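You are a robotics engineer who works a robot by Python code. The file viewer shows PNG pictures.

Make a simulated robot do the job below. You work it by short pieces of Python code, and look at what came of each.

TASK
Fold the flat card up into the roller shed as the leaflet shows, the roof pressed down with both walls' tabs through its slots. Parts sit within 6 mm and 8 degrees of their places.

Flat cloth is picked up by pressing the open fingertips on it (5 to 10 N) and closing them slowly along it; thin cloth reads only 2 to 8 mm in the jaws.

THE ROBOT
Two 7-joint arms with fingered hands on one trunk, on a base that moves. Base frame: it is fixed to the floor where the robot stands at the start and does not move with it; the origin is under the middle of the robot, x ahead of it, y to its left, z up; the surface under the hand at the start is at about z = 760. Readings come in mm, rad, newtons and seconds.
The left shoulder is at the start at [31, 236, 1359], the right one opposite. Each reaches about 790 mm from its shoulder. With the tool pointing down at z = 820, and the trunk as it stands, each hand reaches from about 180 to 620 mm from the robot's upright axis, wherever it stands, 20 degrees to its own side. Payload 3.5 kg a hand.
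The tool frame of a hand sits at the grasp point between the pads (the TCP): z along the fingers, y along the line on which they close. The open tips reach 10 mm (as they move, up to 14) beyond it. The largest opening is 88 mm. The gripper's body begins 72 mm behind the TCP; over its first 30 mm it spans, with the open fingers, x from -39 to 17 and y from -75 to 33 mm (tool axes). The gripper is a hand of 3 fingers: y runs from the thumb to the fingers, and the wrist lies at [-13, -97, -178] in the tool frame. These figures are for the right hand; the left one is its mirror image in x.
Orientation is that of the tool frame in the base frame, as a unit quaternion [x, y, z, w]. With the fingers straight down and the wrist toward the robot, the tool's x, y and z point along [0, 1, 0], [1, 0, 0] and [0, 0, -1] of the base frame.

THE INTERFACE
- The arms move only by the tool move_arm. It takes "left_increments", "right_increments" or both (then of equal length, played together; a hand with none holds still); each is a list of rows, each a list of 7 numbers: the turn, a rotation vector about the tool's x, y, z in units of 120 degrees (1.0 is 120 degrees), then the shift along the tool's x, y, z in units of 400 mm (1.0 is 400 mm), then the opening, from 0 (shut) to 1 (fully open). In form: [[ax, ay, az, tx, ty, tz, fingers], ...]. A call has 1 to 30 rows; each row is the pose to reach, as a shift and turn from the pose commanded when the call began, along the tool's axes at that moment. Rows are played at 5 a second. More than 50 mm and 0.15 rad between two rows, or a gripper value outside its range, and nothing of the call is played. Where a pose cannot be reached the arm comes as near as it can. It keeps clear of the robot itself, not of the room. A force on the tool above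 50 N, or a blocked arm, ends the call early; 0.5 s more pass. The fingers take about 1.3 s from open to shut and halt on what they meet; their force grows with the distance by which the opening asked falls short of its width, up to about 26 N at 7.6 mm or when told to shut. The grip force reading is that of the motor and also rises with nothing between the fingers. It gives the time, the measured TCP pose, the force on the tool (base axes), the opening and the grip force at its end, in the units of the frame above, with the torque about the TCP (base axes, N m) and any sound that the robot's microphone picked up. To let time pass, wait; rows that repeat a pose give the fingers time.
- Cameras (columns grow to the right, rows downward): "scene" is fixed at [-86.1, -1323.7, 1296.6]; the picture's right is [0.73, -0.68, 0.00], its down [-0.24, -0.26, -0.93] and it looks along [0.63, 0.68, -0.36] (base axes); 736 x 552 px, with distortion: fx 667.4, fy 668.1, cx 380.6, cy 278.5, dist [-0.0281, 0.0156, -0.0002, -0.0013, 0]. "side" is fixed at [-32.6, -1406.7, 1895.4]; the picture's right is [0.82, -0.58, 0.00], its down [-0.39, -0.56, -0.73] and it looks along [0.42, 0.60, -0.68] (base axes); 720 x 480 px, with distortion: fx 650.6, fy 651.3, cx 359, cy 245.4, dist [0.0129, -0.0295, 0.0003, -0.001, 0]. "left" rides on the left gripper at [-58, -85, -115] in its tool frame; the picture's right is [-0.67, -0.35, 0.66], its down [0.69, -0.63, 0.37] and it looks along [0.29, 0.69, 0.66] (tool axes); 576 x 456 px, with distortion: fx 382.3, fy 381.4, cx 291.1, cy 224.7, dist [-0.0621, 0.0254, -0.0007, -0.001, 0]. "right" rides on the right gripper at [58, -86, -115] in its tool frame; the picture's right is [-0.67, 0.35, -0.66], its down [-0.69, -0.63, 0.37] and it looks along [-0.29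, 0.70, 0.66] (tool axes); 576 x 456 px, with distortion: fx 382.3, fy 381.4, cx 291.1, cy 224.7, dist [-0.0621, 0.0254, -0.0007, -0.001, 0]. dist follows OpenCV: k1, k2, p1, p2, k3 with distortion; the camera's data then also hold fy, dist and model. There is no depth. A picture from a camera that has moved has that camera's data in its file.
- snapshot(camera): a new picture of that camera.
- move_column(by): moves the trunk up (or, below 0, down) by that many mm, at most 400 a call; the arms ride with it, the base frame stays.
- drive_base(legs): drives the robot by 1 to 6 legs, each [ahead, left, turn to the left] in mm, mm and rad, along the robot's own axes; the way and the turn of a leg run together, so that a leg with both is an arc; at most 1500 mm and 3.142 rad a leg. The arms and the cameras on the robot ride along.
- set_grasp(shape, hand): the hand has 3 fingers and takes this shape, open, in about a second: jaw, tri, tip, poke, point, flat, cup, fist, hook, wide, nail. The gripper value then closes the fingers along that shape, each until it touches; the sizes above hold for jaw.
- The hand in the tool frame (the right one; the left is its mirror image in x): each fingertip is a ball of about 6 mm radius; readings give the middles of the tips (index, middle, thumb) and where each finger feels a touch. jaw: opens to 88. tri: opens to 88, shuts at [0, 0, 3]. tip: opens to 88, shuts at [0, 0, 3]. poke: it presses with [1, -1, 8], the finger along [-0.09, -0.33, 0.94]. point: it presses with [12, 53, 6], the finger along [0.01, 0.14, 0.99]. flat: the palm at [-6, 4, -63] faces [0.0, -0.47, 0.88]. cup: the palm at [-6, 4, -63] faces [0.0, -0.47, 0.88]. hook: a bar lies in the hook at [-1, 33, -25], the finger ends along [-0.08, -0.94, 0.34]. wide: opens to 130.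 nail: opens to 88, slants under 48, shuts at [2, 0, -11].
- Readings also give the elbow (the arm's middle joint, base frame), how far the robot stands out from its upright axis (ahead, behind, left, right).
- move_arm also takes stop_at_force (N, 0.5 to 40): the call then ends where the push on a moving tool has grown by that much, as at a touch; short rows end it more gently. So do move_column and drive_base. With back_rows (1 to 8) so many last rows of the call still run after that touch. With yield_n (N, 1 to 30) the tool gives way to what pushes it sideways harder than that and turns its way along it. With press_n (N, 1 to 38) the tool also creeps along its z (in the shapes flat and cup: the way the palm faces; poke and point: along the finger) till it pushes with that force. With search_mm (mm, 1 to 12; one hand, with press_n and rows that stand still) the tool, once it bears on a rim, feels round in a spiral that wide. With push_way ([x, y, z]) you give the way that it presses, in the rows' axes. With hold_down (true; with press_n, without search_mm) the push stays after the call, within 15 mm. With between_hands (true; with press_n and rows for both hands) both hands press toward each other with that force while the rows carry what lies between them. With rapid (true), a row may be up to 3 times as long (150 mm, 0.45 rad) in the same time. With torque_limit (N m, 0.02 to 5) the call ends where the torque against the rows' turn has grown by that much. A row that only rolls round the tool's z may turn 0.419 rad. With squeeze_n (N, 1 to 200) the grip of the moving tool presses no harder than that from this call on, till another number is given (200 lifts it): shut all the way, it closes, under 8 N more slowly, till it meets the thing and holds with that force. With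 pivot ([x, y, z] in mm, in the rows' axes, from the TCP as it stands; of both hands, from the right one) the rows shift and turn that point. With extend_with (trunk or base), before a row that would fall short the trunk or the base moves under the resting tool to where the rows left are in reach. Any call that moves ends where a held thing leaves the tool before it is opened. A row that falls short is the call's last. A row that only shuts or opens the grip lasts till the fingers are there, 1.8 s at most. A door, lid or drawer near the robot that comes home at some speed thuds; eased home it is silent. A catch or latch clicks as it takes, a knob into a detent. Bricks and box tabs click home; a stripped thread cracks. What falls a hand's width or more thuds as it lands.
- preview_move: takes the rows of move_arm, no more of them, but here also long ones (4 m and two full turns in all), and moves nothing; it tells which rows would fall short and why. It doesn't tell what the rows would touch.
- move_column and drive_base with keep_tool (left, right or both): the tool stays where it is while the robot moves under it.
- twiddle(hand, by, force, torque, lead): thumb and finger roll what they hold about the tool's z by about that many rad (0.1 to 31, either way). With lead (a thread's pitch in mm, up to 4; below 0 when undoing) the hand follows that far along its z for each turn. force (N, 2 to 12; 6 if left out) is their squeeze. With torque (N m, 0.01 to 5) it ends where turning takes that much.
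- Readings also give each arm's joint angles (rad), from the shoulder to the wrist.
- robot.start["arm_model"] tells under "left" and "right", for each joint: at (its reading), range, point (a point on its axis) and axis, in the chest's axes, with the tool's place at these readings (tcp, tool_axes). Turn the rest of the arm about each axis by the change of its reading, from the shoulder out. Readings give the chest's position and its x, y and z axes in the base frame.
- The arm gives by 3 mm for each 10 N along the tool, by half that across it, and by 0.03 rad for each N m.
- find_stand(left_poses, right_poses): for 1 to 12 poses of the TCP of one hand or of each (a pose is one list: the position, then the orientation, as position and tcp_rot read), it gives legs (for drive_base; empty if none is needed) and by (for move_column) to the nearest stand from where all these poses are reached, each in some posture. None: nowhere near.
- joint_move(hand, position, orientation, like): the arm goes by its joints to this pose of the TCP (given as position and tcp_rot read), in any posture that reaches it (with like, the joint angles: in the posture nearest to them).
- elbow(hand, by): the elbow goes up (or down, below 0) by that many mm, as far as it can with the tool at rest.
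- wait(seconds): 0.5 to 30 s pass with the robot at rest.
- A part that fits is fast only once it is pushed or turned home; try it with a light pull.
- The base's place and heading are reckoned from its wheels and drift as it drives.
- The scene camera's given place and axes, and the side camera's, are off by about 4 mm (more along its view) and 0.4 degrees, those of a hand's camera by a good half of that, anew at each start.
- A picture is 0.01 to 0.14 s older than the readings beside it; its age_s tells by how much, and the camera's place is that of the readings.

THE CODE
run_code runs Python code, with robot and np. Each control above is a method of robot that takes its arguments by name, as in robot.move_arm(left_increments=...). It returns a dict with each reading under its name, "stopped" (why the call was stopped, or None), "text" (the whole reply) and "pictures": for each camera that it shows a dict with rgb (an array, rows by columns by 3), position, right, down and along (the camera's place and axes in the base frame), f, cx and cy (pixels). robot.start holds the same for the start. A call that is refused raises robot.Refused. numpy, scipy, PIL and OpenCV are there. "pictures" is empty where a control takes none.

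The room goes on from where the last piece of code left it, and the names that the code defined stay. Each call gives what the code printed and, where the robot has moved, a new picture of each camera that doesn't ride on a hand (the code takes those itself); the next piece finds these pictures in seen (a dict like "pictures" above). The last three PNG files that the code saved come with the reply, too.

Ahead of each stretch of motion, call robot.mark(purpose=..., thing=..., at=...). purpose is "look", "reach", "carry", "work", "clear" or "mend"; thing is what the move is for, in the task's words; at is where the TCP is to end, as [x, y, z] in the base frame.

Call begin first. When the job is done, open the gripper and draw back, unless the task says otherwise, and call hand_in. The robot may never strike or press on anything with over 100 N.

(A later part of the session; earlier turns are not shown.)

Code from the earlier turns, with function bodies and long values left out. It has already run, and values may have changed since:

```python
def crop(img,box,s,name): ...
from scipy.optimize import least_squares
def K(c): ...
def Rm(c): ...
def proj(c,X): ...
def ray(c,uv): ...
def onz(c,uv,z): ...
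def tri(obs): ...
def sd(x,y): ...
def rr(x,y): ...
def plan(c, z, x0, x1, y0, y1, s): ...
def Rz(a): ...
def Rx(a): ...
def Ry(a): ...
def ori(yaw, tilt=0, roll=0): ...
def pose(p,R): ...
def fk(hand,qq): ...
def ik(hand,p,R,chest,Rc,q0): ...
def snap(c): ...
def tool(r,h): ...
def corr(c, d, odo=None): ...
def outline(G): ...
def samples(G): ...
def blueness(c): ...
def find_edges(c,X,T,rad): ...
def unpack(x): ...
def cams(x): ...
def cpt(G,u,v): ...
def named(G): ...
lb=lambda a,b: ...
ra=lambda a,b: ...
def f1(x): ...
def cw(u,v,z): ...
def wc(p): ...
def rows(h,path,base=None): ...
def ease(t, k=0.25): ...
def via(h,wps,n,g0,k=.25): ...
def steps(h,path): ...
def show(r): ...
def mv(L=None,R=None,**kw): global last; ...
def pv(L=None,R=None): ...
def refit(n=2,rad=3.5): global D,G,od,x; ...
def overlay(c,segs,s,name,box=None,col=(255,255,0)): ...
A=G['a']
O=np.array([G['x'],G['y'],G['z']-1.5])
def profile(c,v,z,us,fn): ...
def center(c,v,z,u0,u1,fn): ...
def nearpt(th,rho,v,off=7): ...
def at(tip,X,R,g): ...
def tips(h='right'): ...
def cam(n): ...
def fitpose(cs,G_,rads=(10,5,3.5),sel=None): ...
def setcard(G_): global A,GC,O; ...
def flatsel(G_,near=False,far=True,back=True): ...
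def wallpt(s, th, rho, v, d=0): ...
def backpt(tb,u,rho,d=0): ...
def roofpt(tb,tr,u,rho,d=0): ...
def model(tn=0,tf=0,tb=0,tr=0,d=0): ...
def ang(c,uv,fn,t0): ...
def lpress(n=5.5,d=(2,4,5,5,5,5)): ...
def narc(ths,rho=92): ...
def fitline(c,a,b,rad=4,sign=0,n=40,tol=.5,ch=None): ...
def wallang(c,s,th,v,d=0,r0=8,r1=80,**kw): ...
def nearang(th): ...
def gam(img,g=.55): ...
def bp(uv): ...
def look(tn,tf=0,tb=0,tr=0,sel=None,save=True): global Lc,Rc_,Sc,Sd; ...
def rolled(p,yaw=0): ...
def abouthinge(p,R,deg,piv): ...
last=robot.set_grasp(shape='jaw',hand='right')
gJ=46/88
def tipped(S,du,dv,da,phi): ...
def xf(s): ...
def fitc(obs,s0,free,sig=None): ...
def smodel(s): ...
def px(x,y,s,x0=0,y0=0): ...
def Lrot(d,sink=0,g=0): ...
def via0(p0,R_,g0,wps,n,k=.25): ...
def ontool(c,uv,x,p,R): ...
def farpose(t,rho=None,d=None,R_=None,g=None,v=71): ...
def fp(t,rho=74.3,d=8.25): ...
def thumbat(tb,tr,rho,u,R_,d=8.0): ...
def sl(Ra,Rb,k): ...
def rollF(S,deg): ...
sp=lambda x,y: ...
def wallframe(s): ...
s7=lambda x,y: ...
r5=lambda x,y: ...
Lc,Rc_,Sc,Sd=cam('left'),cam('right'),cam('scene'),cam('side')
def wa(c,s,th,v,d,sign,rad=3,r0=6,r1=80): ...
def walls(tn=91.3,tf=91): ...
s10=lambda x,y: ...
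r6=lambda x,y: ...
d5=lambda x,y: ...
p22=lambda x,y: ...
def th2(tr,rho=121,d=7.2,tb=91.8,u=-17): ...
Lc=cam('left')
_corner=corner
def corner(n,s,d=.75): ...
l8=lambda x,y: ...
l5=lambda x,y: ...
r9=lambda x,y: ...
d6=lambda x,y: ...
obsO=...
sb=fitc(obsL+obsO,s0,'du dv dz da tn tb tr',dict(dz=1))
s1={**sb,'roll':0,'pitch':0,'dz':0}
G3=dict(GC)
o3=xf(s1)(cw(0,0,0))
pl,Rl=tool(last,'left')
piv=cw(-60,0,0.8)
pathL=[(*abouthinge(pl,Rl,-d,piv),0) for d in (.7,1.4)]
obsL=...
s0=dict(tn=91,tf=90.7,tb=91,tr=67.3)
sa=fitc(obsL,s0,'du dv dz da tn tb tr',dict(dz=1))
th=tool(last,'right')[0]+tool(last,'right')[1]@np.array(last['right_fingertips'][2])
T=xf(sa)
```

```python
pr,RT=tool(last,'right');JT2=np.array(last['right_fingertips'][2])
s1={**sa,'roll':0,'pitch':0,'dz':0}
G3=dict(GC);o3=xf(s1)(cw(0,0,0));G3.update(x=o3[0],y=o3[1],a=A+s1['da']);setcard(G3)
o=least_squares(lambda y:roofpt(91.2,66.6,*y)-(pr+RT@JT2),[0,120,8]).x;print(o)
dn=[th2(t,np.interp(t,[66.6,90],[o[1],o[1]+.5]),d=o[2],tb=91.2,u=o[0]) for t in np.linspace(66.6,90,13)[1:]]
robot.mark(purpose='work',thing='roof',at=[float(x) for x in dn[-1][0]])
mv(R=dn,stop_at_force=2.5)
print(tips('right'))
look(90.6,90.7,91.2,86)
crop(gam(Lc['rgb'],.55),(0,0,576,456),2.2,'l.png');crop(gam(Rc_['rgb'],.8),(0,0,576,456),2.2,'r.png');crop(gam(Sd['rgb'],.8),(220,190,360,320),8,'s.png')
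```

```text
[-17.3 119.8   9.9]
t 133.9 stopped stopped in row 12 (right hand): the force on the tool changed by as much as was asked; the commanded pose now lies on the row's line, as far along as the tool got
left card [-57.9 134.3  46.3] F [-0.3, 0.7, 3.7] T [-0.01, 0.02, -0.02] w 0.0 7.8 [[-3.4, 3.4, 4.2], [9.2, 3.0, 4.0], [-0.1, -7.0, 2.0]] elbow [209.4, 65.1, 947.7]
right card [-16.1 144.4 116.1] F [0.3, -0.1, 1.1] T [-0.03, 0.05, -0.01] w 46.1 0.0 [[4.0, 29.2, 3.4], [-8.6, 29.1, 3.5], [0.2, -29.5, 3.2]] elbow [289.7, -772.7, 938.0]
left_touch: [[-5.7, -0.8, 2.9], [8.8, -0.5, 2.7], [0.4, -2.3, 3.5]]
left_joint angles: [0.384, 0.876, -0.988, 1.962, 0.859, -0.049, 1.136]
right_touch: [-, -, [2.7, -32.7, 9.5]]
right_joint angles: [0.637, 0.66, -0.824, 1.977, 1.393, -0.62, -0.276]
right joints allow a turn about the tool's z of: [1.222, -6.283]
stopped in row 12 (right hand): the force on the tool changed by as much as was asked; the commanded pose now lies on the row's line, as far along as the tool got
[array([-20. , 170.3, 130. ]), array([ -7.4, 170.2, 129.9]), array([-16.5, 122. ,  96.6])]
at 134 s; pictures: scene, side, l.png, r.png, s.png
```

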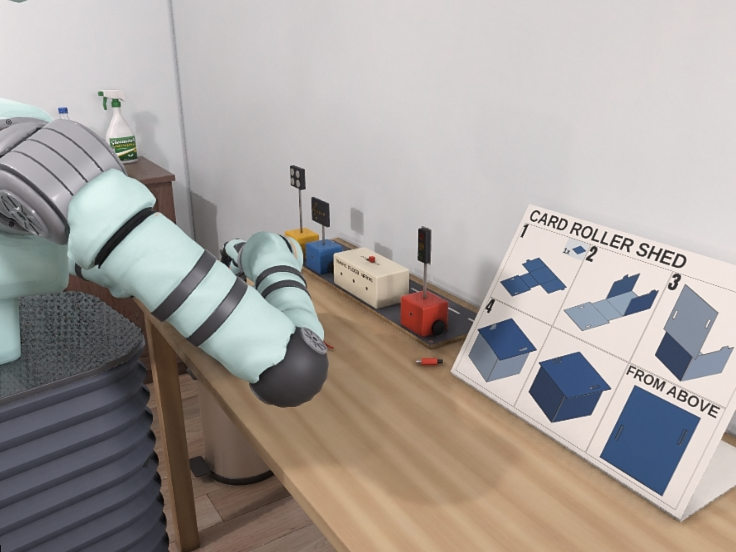

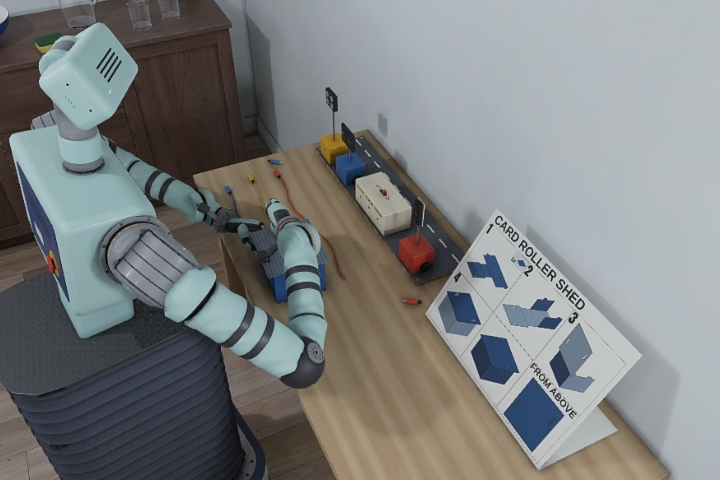

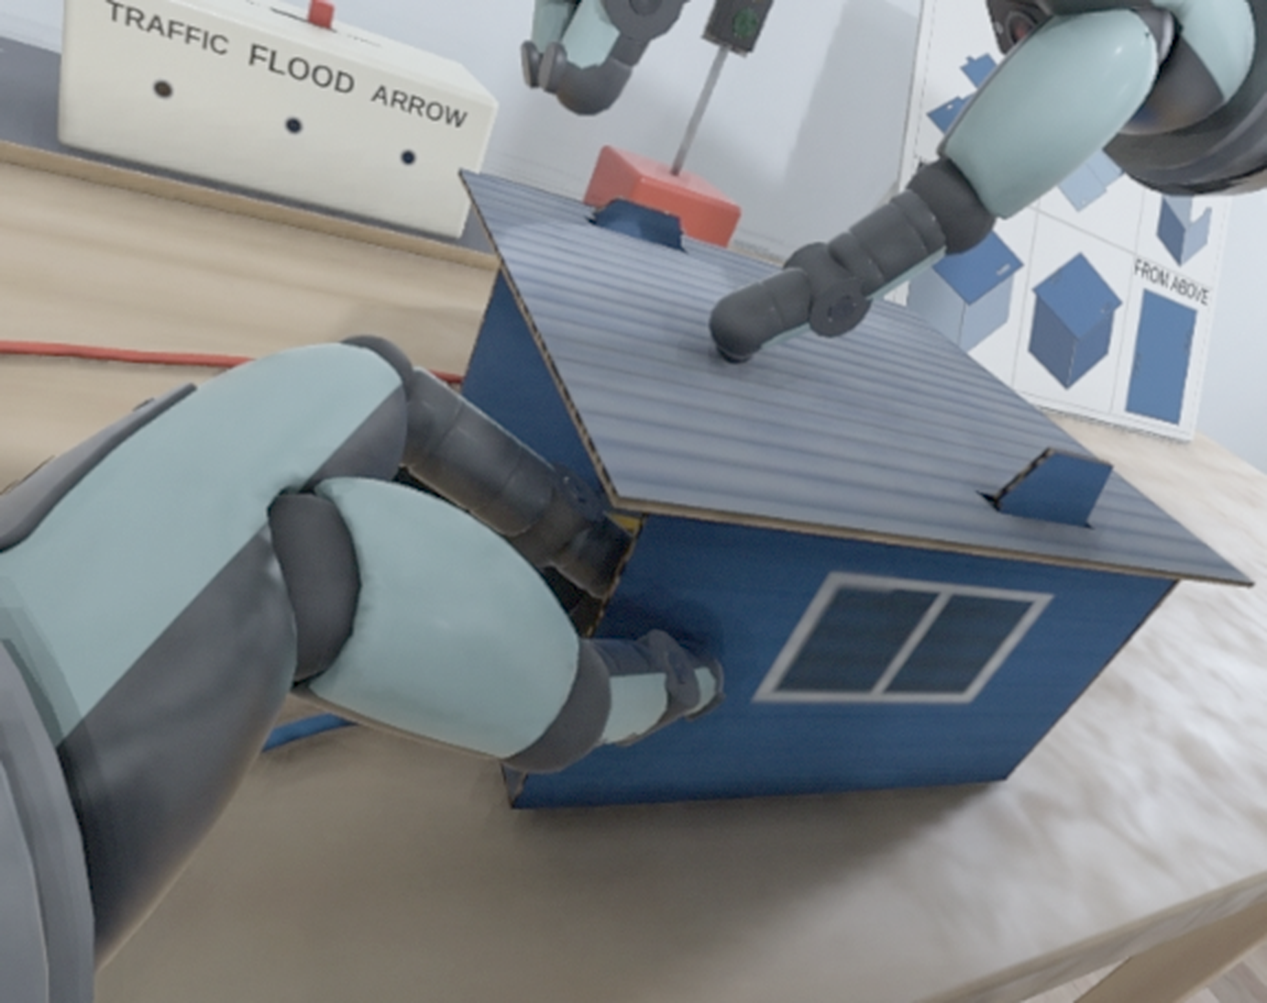

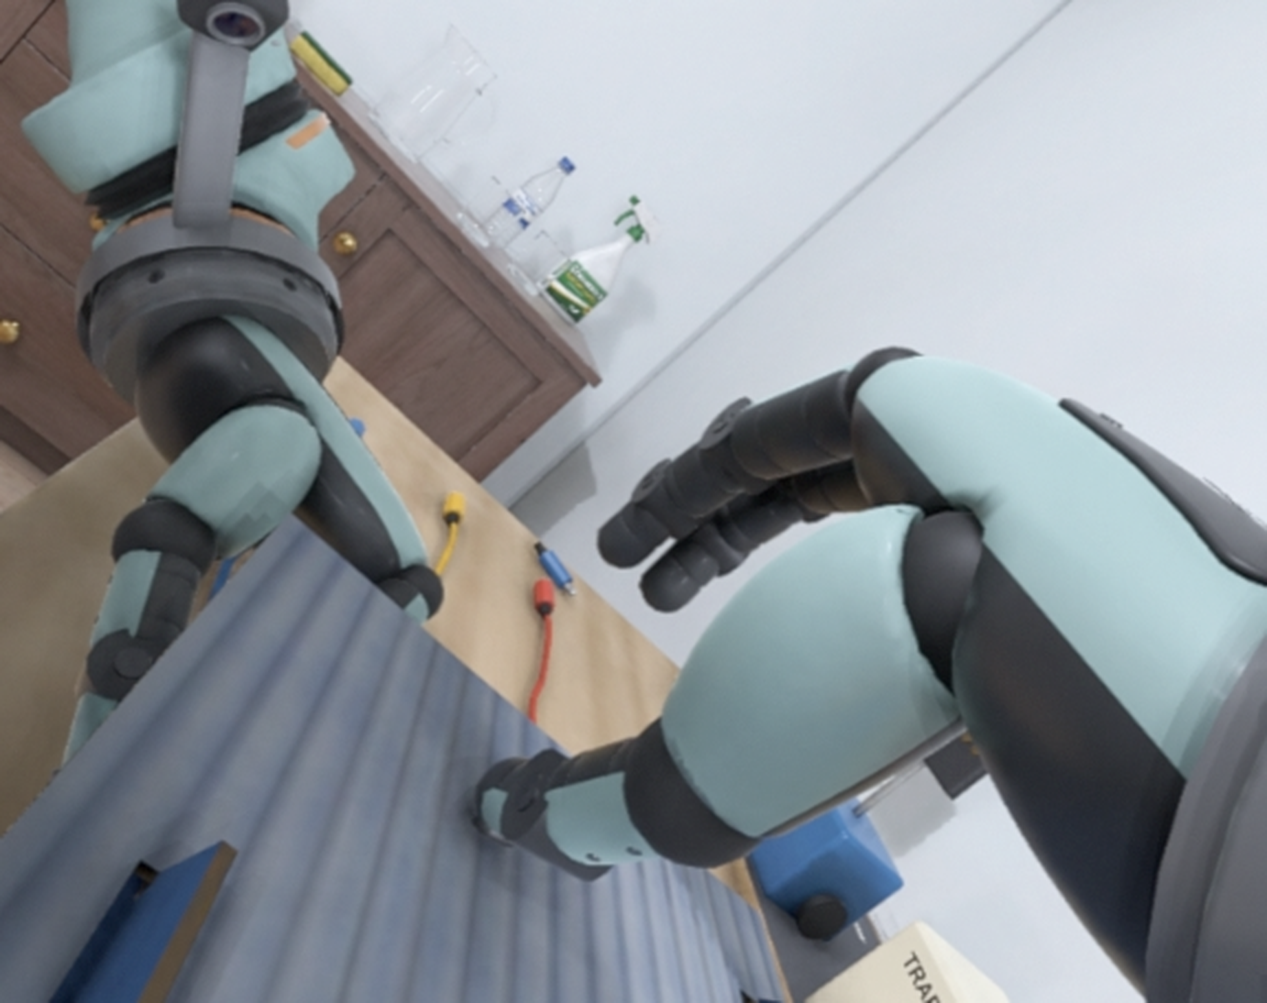

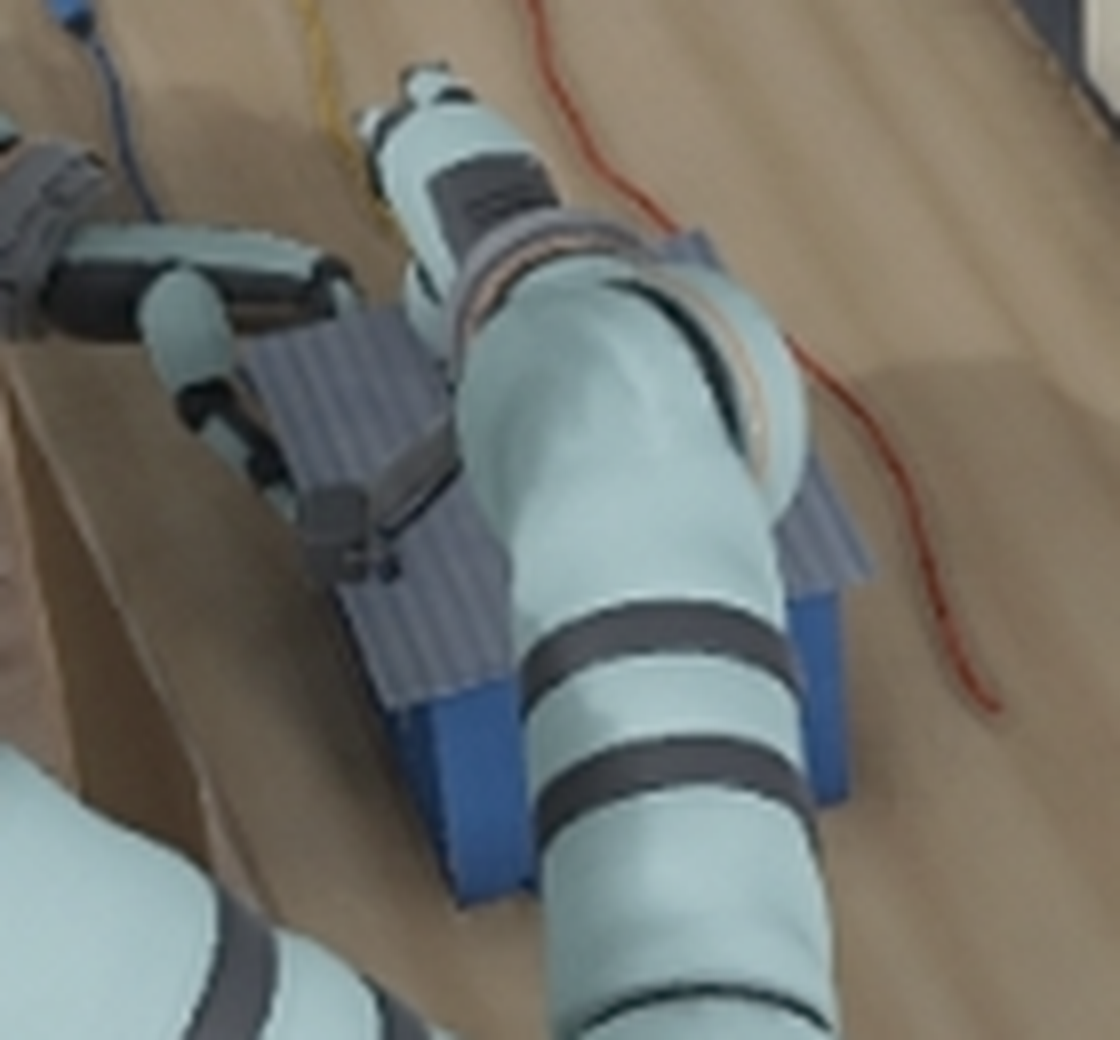

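```python
print(last['text'][-900:])
crop(gam(Lc['rgb'],.5),(435,195,515,250),14,'l.png');crop(gam(Lc['rgb'],.5),(255,80,325,125),16,'s.png');crop(gam(Rc_['rgb'],.55),(15,370,125,456),10,'r.png')
obsL=[(Lc,'rnE',p22(616,502)),(Lc,'rfE',p22(461,172)),(Lc,'rnC',p22(1252,583)),(Lc,'nFB',p22(511,806),1.6),(Lc,'bnB',p22(1008,779),1.6),(Lc,'ntF',p22(1049,450)),(Lc,'ntB',p22(1111,466)),(Rc_,'rnE',p22(293,514),1.6),(Rc_,'ntF',p22(228,847))]
sa=fitc(obsL,dict(tn=90.6,tf=90.7,tb=91,tr=89),'du dv dz da tn tb tr',dict(dz=1))
```

```text
, 875.7]
right_tcp_rot: [0.122, 0.946, 0.297, 0.038]
right_wrist_force: [0.3, -0.1, 1.1]
right_wrist_torque: [-0.03, 0.05, -0.01]
right_grip_width: 46.1
right_grip_force: 0.0
right_shape: jaw
right_fingertips: [[4.0, 29.2, 3.4], [-8.6, 29.1, 3.5], [0.2, -29.5, 3.2]]
right_touch: [-, -, [2.7, -32.7, 9.5]]
right_joint angles: [0.637, 0.66, -0.824, 1.977, 1.393, -0.62, -0.276]
right_elbow: [289.7, -772.7, 938.0]
right joints allow a turn about the tool's z of: [1.222, -6.283]
trunk travel left (down, up): [-227.0, 228.0]
robot x, y, heading: [67.9, -382.2, 0.005]
stands out: [433.0, 230.0, 521.0, 458.0]
chest position: [78.2, -383.1, 1149.9]
chest axes: [[0.9902, 0.0003, -0.1393], [-0.0003, 1.0, -0.0003], [0.1393, 0.0003, 0.9902]]
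stopped in row 12 (right hand): the force on the tool changed by as much as was asked; the commanded pose now lies on the row's line, as far along as the tool got
{'du': 0.33, 'dv': -0.12, 'dz': -0.8, 'da': -0.07, 'tn': 91.15, 'tb': 91.33, 'tr': 88.83}
[('rnE', [-0.0, -2.5]), ('rfE', [-0.1, 0.1]), ('rnC', [-0.7, 1.9]), ('nFB', [1.1, 0.4]), ('bnB', [-0.6, 0.4]), ('ntF', [0.7, -1.4]), ('ntB', [-0.4, -1.9]), ('rnE', [-1.6, 0.8]), ('ntF', [-0.2, -0.4])]
at 134 s; pictures: l.png, s.png, r.png
```

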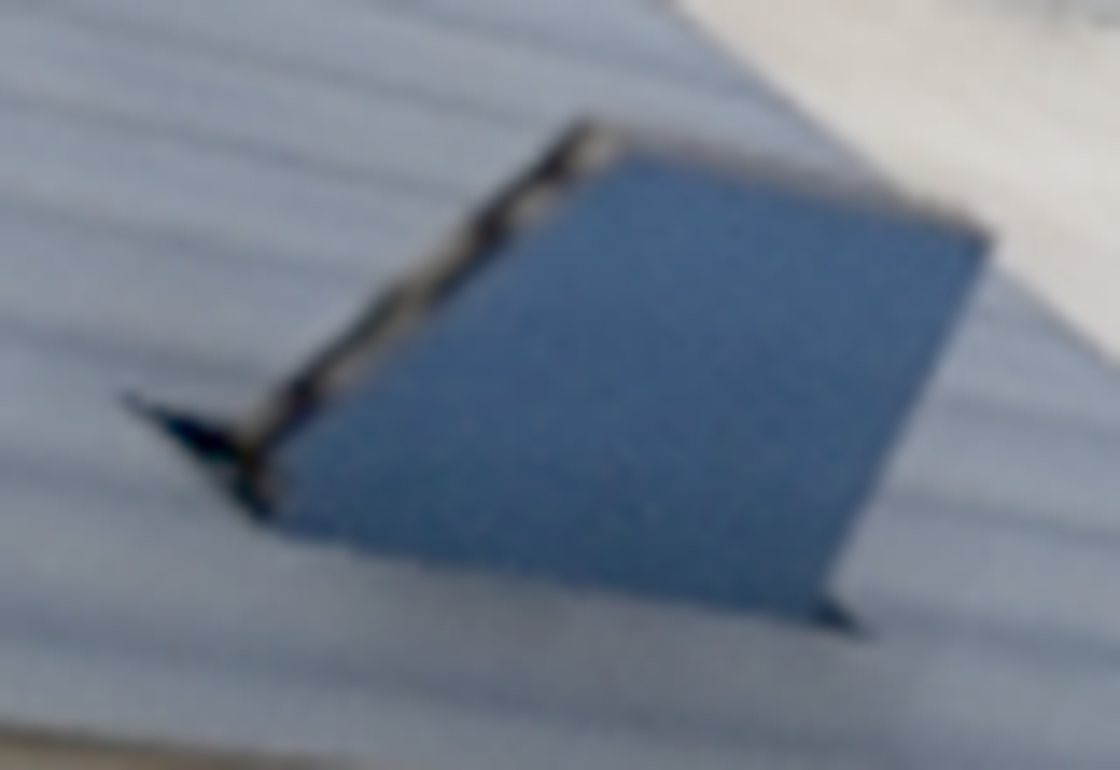

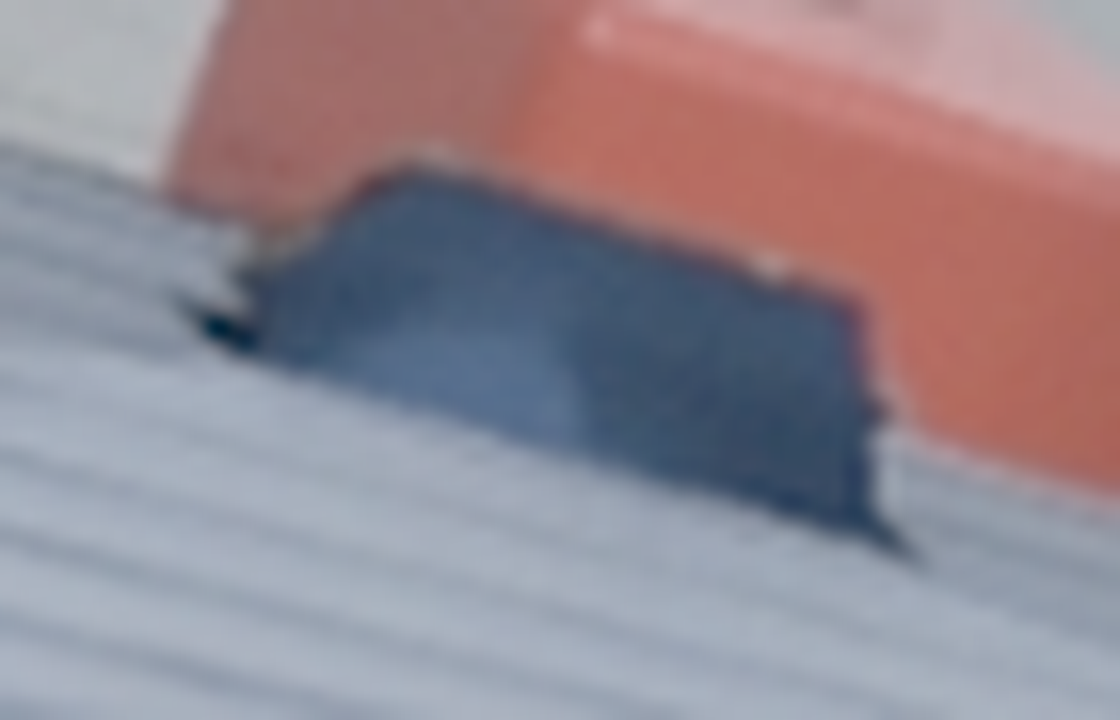

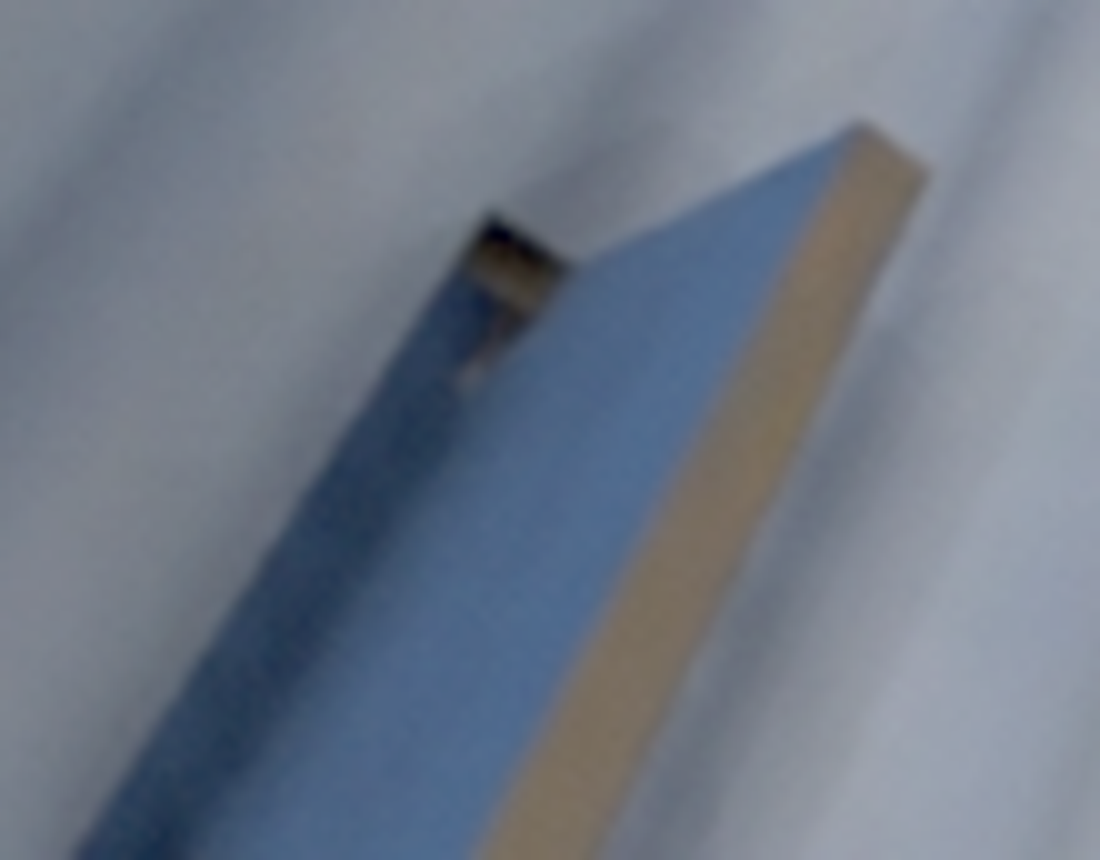

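```python
pr,RT=tool(last,'right')
robot.mark(purpose='work',thing='roof',at=[float(x) for x in pr+[0,0,-2]])
mv(R=[(pr+[0,0,-k],RT,gJ) for k in (.5,1,1,1,1)],press_n=8,push_way=(RT.T@[0,0,-1.]).tolist())
print(tips('right'))
print([k for k in last.keys()])
look(90.6,90.7,91.2,89,save=False)
crop(gam(Lc['rgb'],.55),(150,30,576,380),2.8,'l.png');crop(gam(Lc['rgb'],.5),(435,195,515,250),14,'s.png');crop(gam(Rc_['rgb'],.55),(15,350,145,456),9,'r.png')
```

```text
t 135.3 stopped None
left card [-57.8 134.4  46.4] F [-0.3, 1.8, 2.9] T [0.03, 0.02, -0.02] w 0.0 7.4 [[-3.4, 3.4, 4.2], [9.2, 3.0, 4.0], [-0.1, -7.0, 2.0]] elbow [213.7, 60.6, 942.0]
right card [-16.2 144.  114.2] F [-0.3, -1.0, 8.8] T [-0.19, 0.08, -0.02] w 44.9 0.0 [[4.0, 29.2, 3.4], [-8.6, 29.1, 3.5], [0.1, -27.2, 2.3]] elbow [289.5, -770.3, 937.4]
left_mean force: [0.05, 1.12, 2.28]
left_touch: [[-5.2, -0.4, 3.3], [9.0, -1.2, 2.3], [-0.5, -2.9, 2.9]]
left_joint angles: [0.384, 0.876, -0.99, 1.96, 0.859, -0.049, 1.136]
right_mean force: [-0.32, -1.38, 7.25]
right_touch: [-, -, [2.4, -31.1, 9.1]]
right_joint angles: [0.635, 0.66, -0.826, 1.974, 1.398, -0.614, -0.286]
right joints allow a turn about the tool's z of: [1.222, -6.283]
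[array([-20.1, 169.9, 128.1]), array([ -7.5, 169.9, 127.9]), array([-16.4, 122.9,  96.8])]
['stopped', 'text', 't', 'left_position', 'left_tcp_rot', 'left_wrist_force', 'left_mean force', 'left_wrist_torque', 'left_grip_width', 'left_grip_force', 'left_shape', 'left_fingertips', 'left_touch', 'left_joint angles', 'left_elbow', 'right_position', 'right_tcp_rot', 'right_wrist_force', 'right_mean force', 'right_wrist_torque', 'right_grip_width', 'right_grip_force', 'right_shape', 'right_fingertips', 'right_touch', 'right_joint angles', 'right_elbow', "right joints allow a turn about the tool's z of", 'trunk travel left (down, up)', 'robot x, y, heading', 'stands out', 'chest position', 'chest axes', 'pictures']
at 135 s; pictures: scene, side, l.png, s.png, r.png
```

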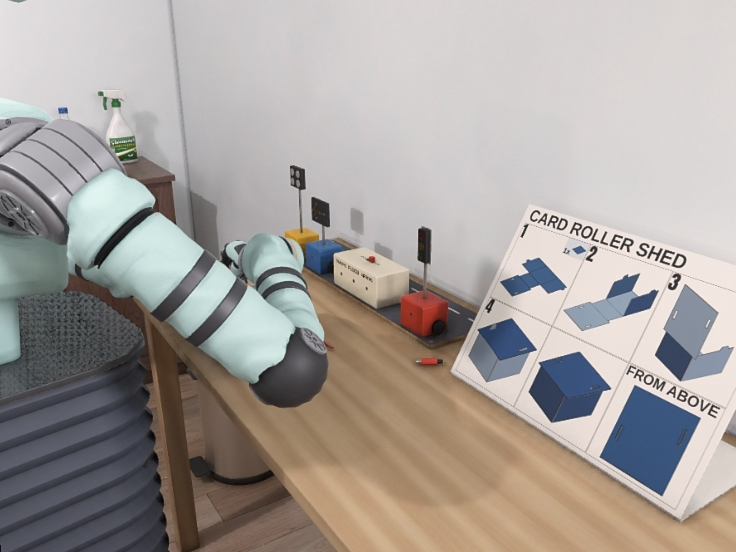

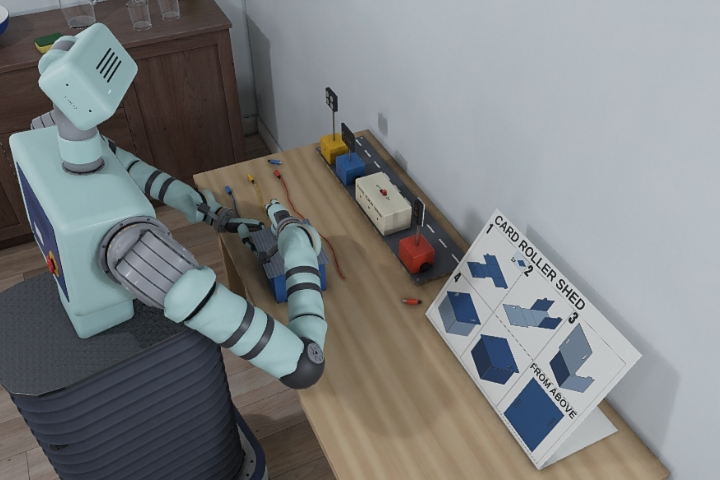

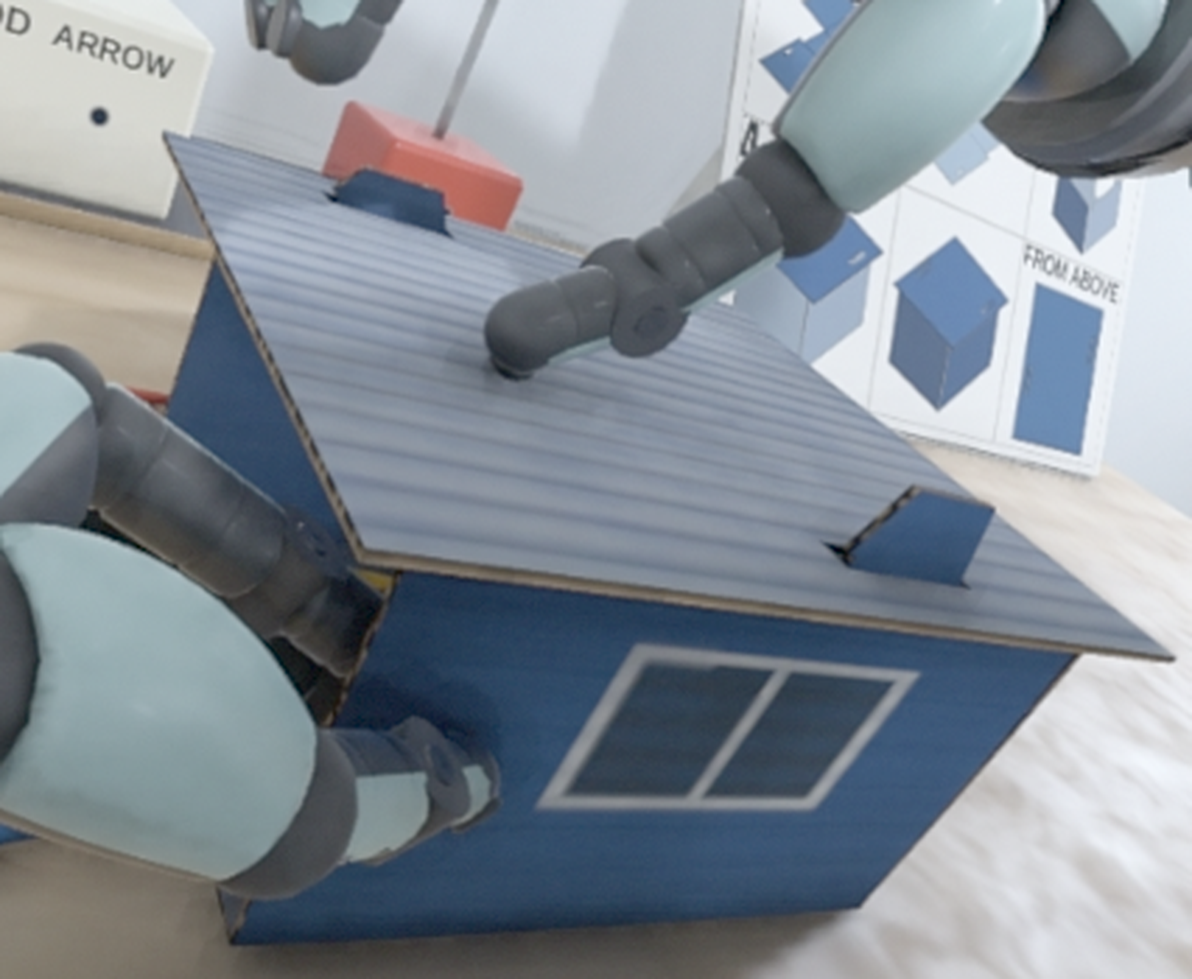

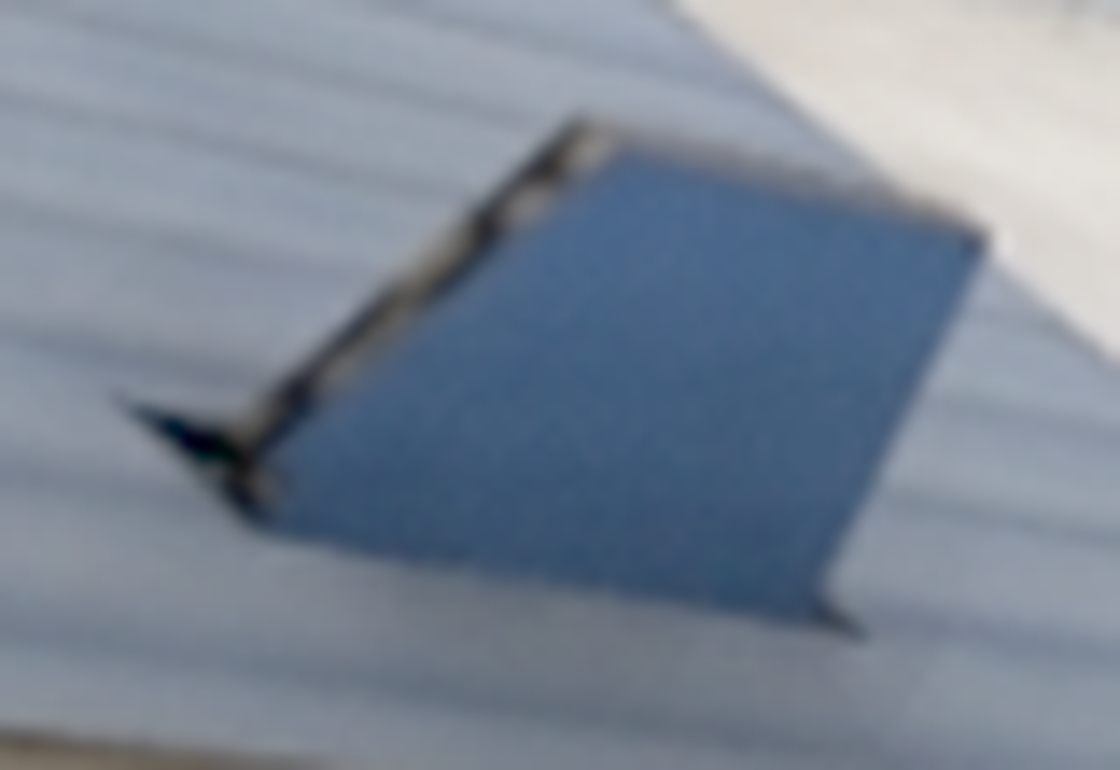

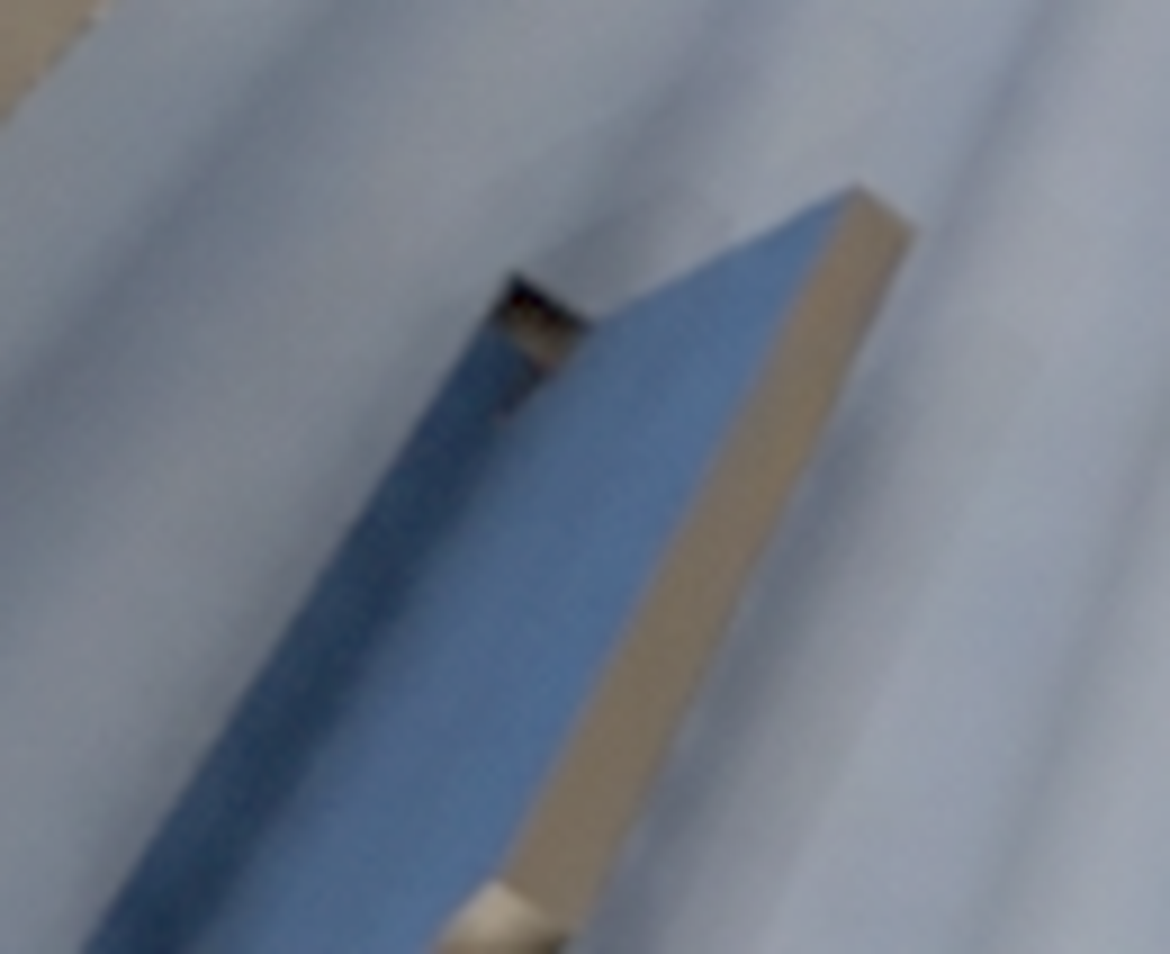

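```python
pr,RT=tool(last,'right');Vv=Rz(A)[:,1]
rel=[(pr+a*Vv+[0,0,b],RT,gJ) for a,b in[(-1,1.5),(-2.5,2.5),(-4,3),(-5,3.3),(-5.5,4.5),(-5.5,7),(-5.5,11)]]
robot.mark(purpose='clear',thing='roof',at=[float(x) for x in rel[-1][0]])
mv(R=rel)
print(tips('right'))
look(90.6,90.7,91.2,89,save=False)
crop(gam(Lc['rgb'],.55),(150,30,576,380),2.8,'l.png');crop(gam(Lc['rgb'],.5),(435,195,515,250),14,'s.png');crop(gam(Rc_['rgb'],.55),(15,350,145,456),9,'r.png')
```

```text
t 137.2 stopped None
left card [-57.6 134.2  46.4] F [0.6, 0.3, 2.6] T [0.02, 0.01, 0.0] w 0.0 8.1 [[-3.4, 3.4, 4.2], [9.2, 3.0, 4.0], [-0.1, -7.0, 2.0]] elbow [209.8, 62.9, 944.8]
right card [-18.1 138.8 120.1] F [-0.1, 0.2, -0.4] T [0.0, -0.03, 0.03] w 47.9 0.1 [[4.0, 29.2, 3.4], [-8.6, 29.1, 3.5], [0.3, -31.6, 1.6]] elbow [289.4, -776.0, 942.3]
left_touch: [[-4.6, -0.3, 3.0], [9.0, -1.0, 2.9], [0.1, -3.5, 2.6]]
left_joint angles: [0.382, 0.874, -0.986, 1.962, 0.859, -0.051, 1.136]
right_joint angles: [0.637, 0.682, -0.815, 2.004, 1.398, -0.623, -0.26]
right joints allow a turn about the tool's z of: [1.396, -6.283]
[array([-22. , 164.7, 134. ]), array([ -9.4, 164.6, 133.9]), array([-18.5, 113.7, 100.7])]
at 137 s; pictures: scene, side, l.png, s.png, r.png
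```

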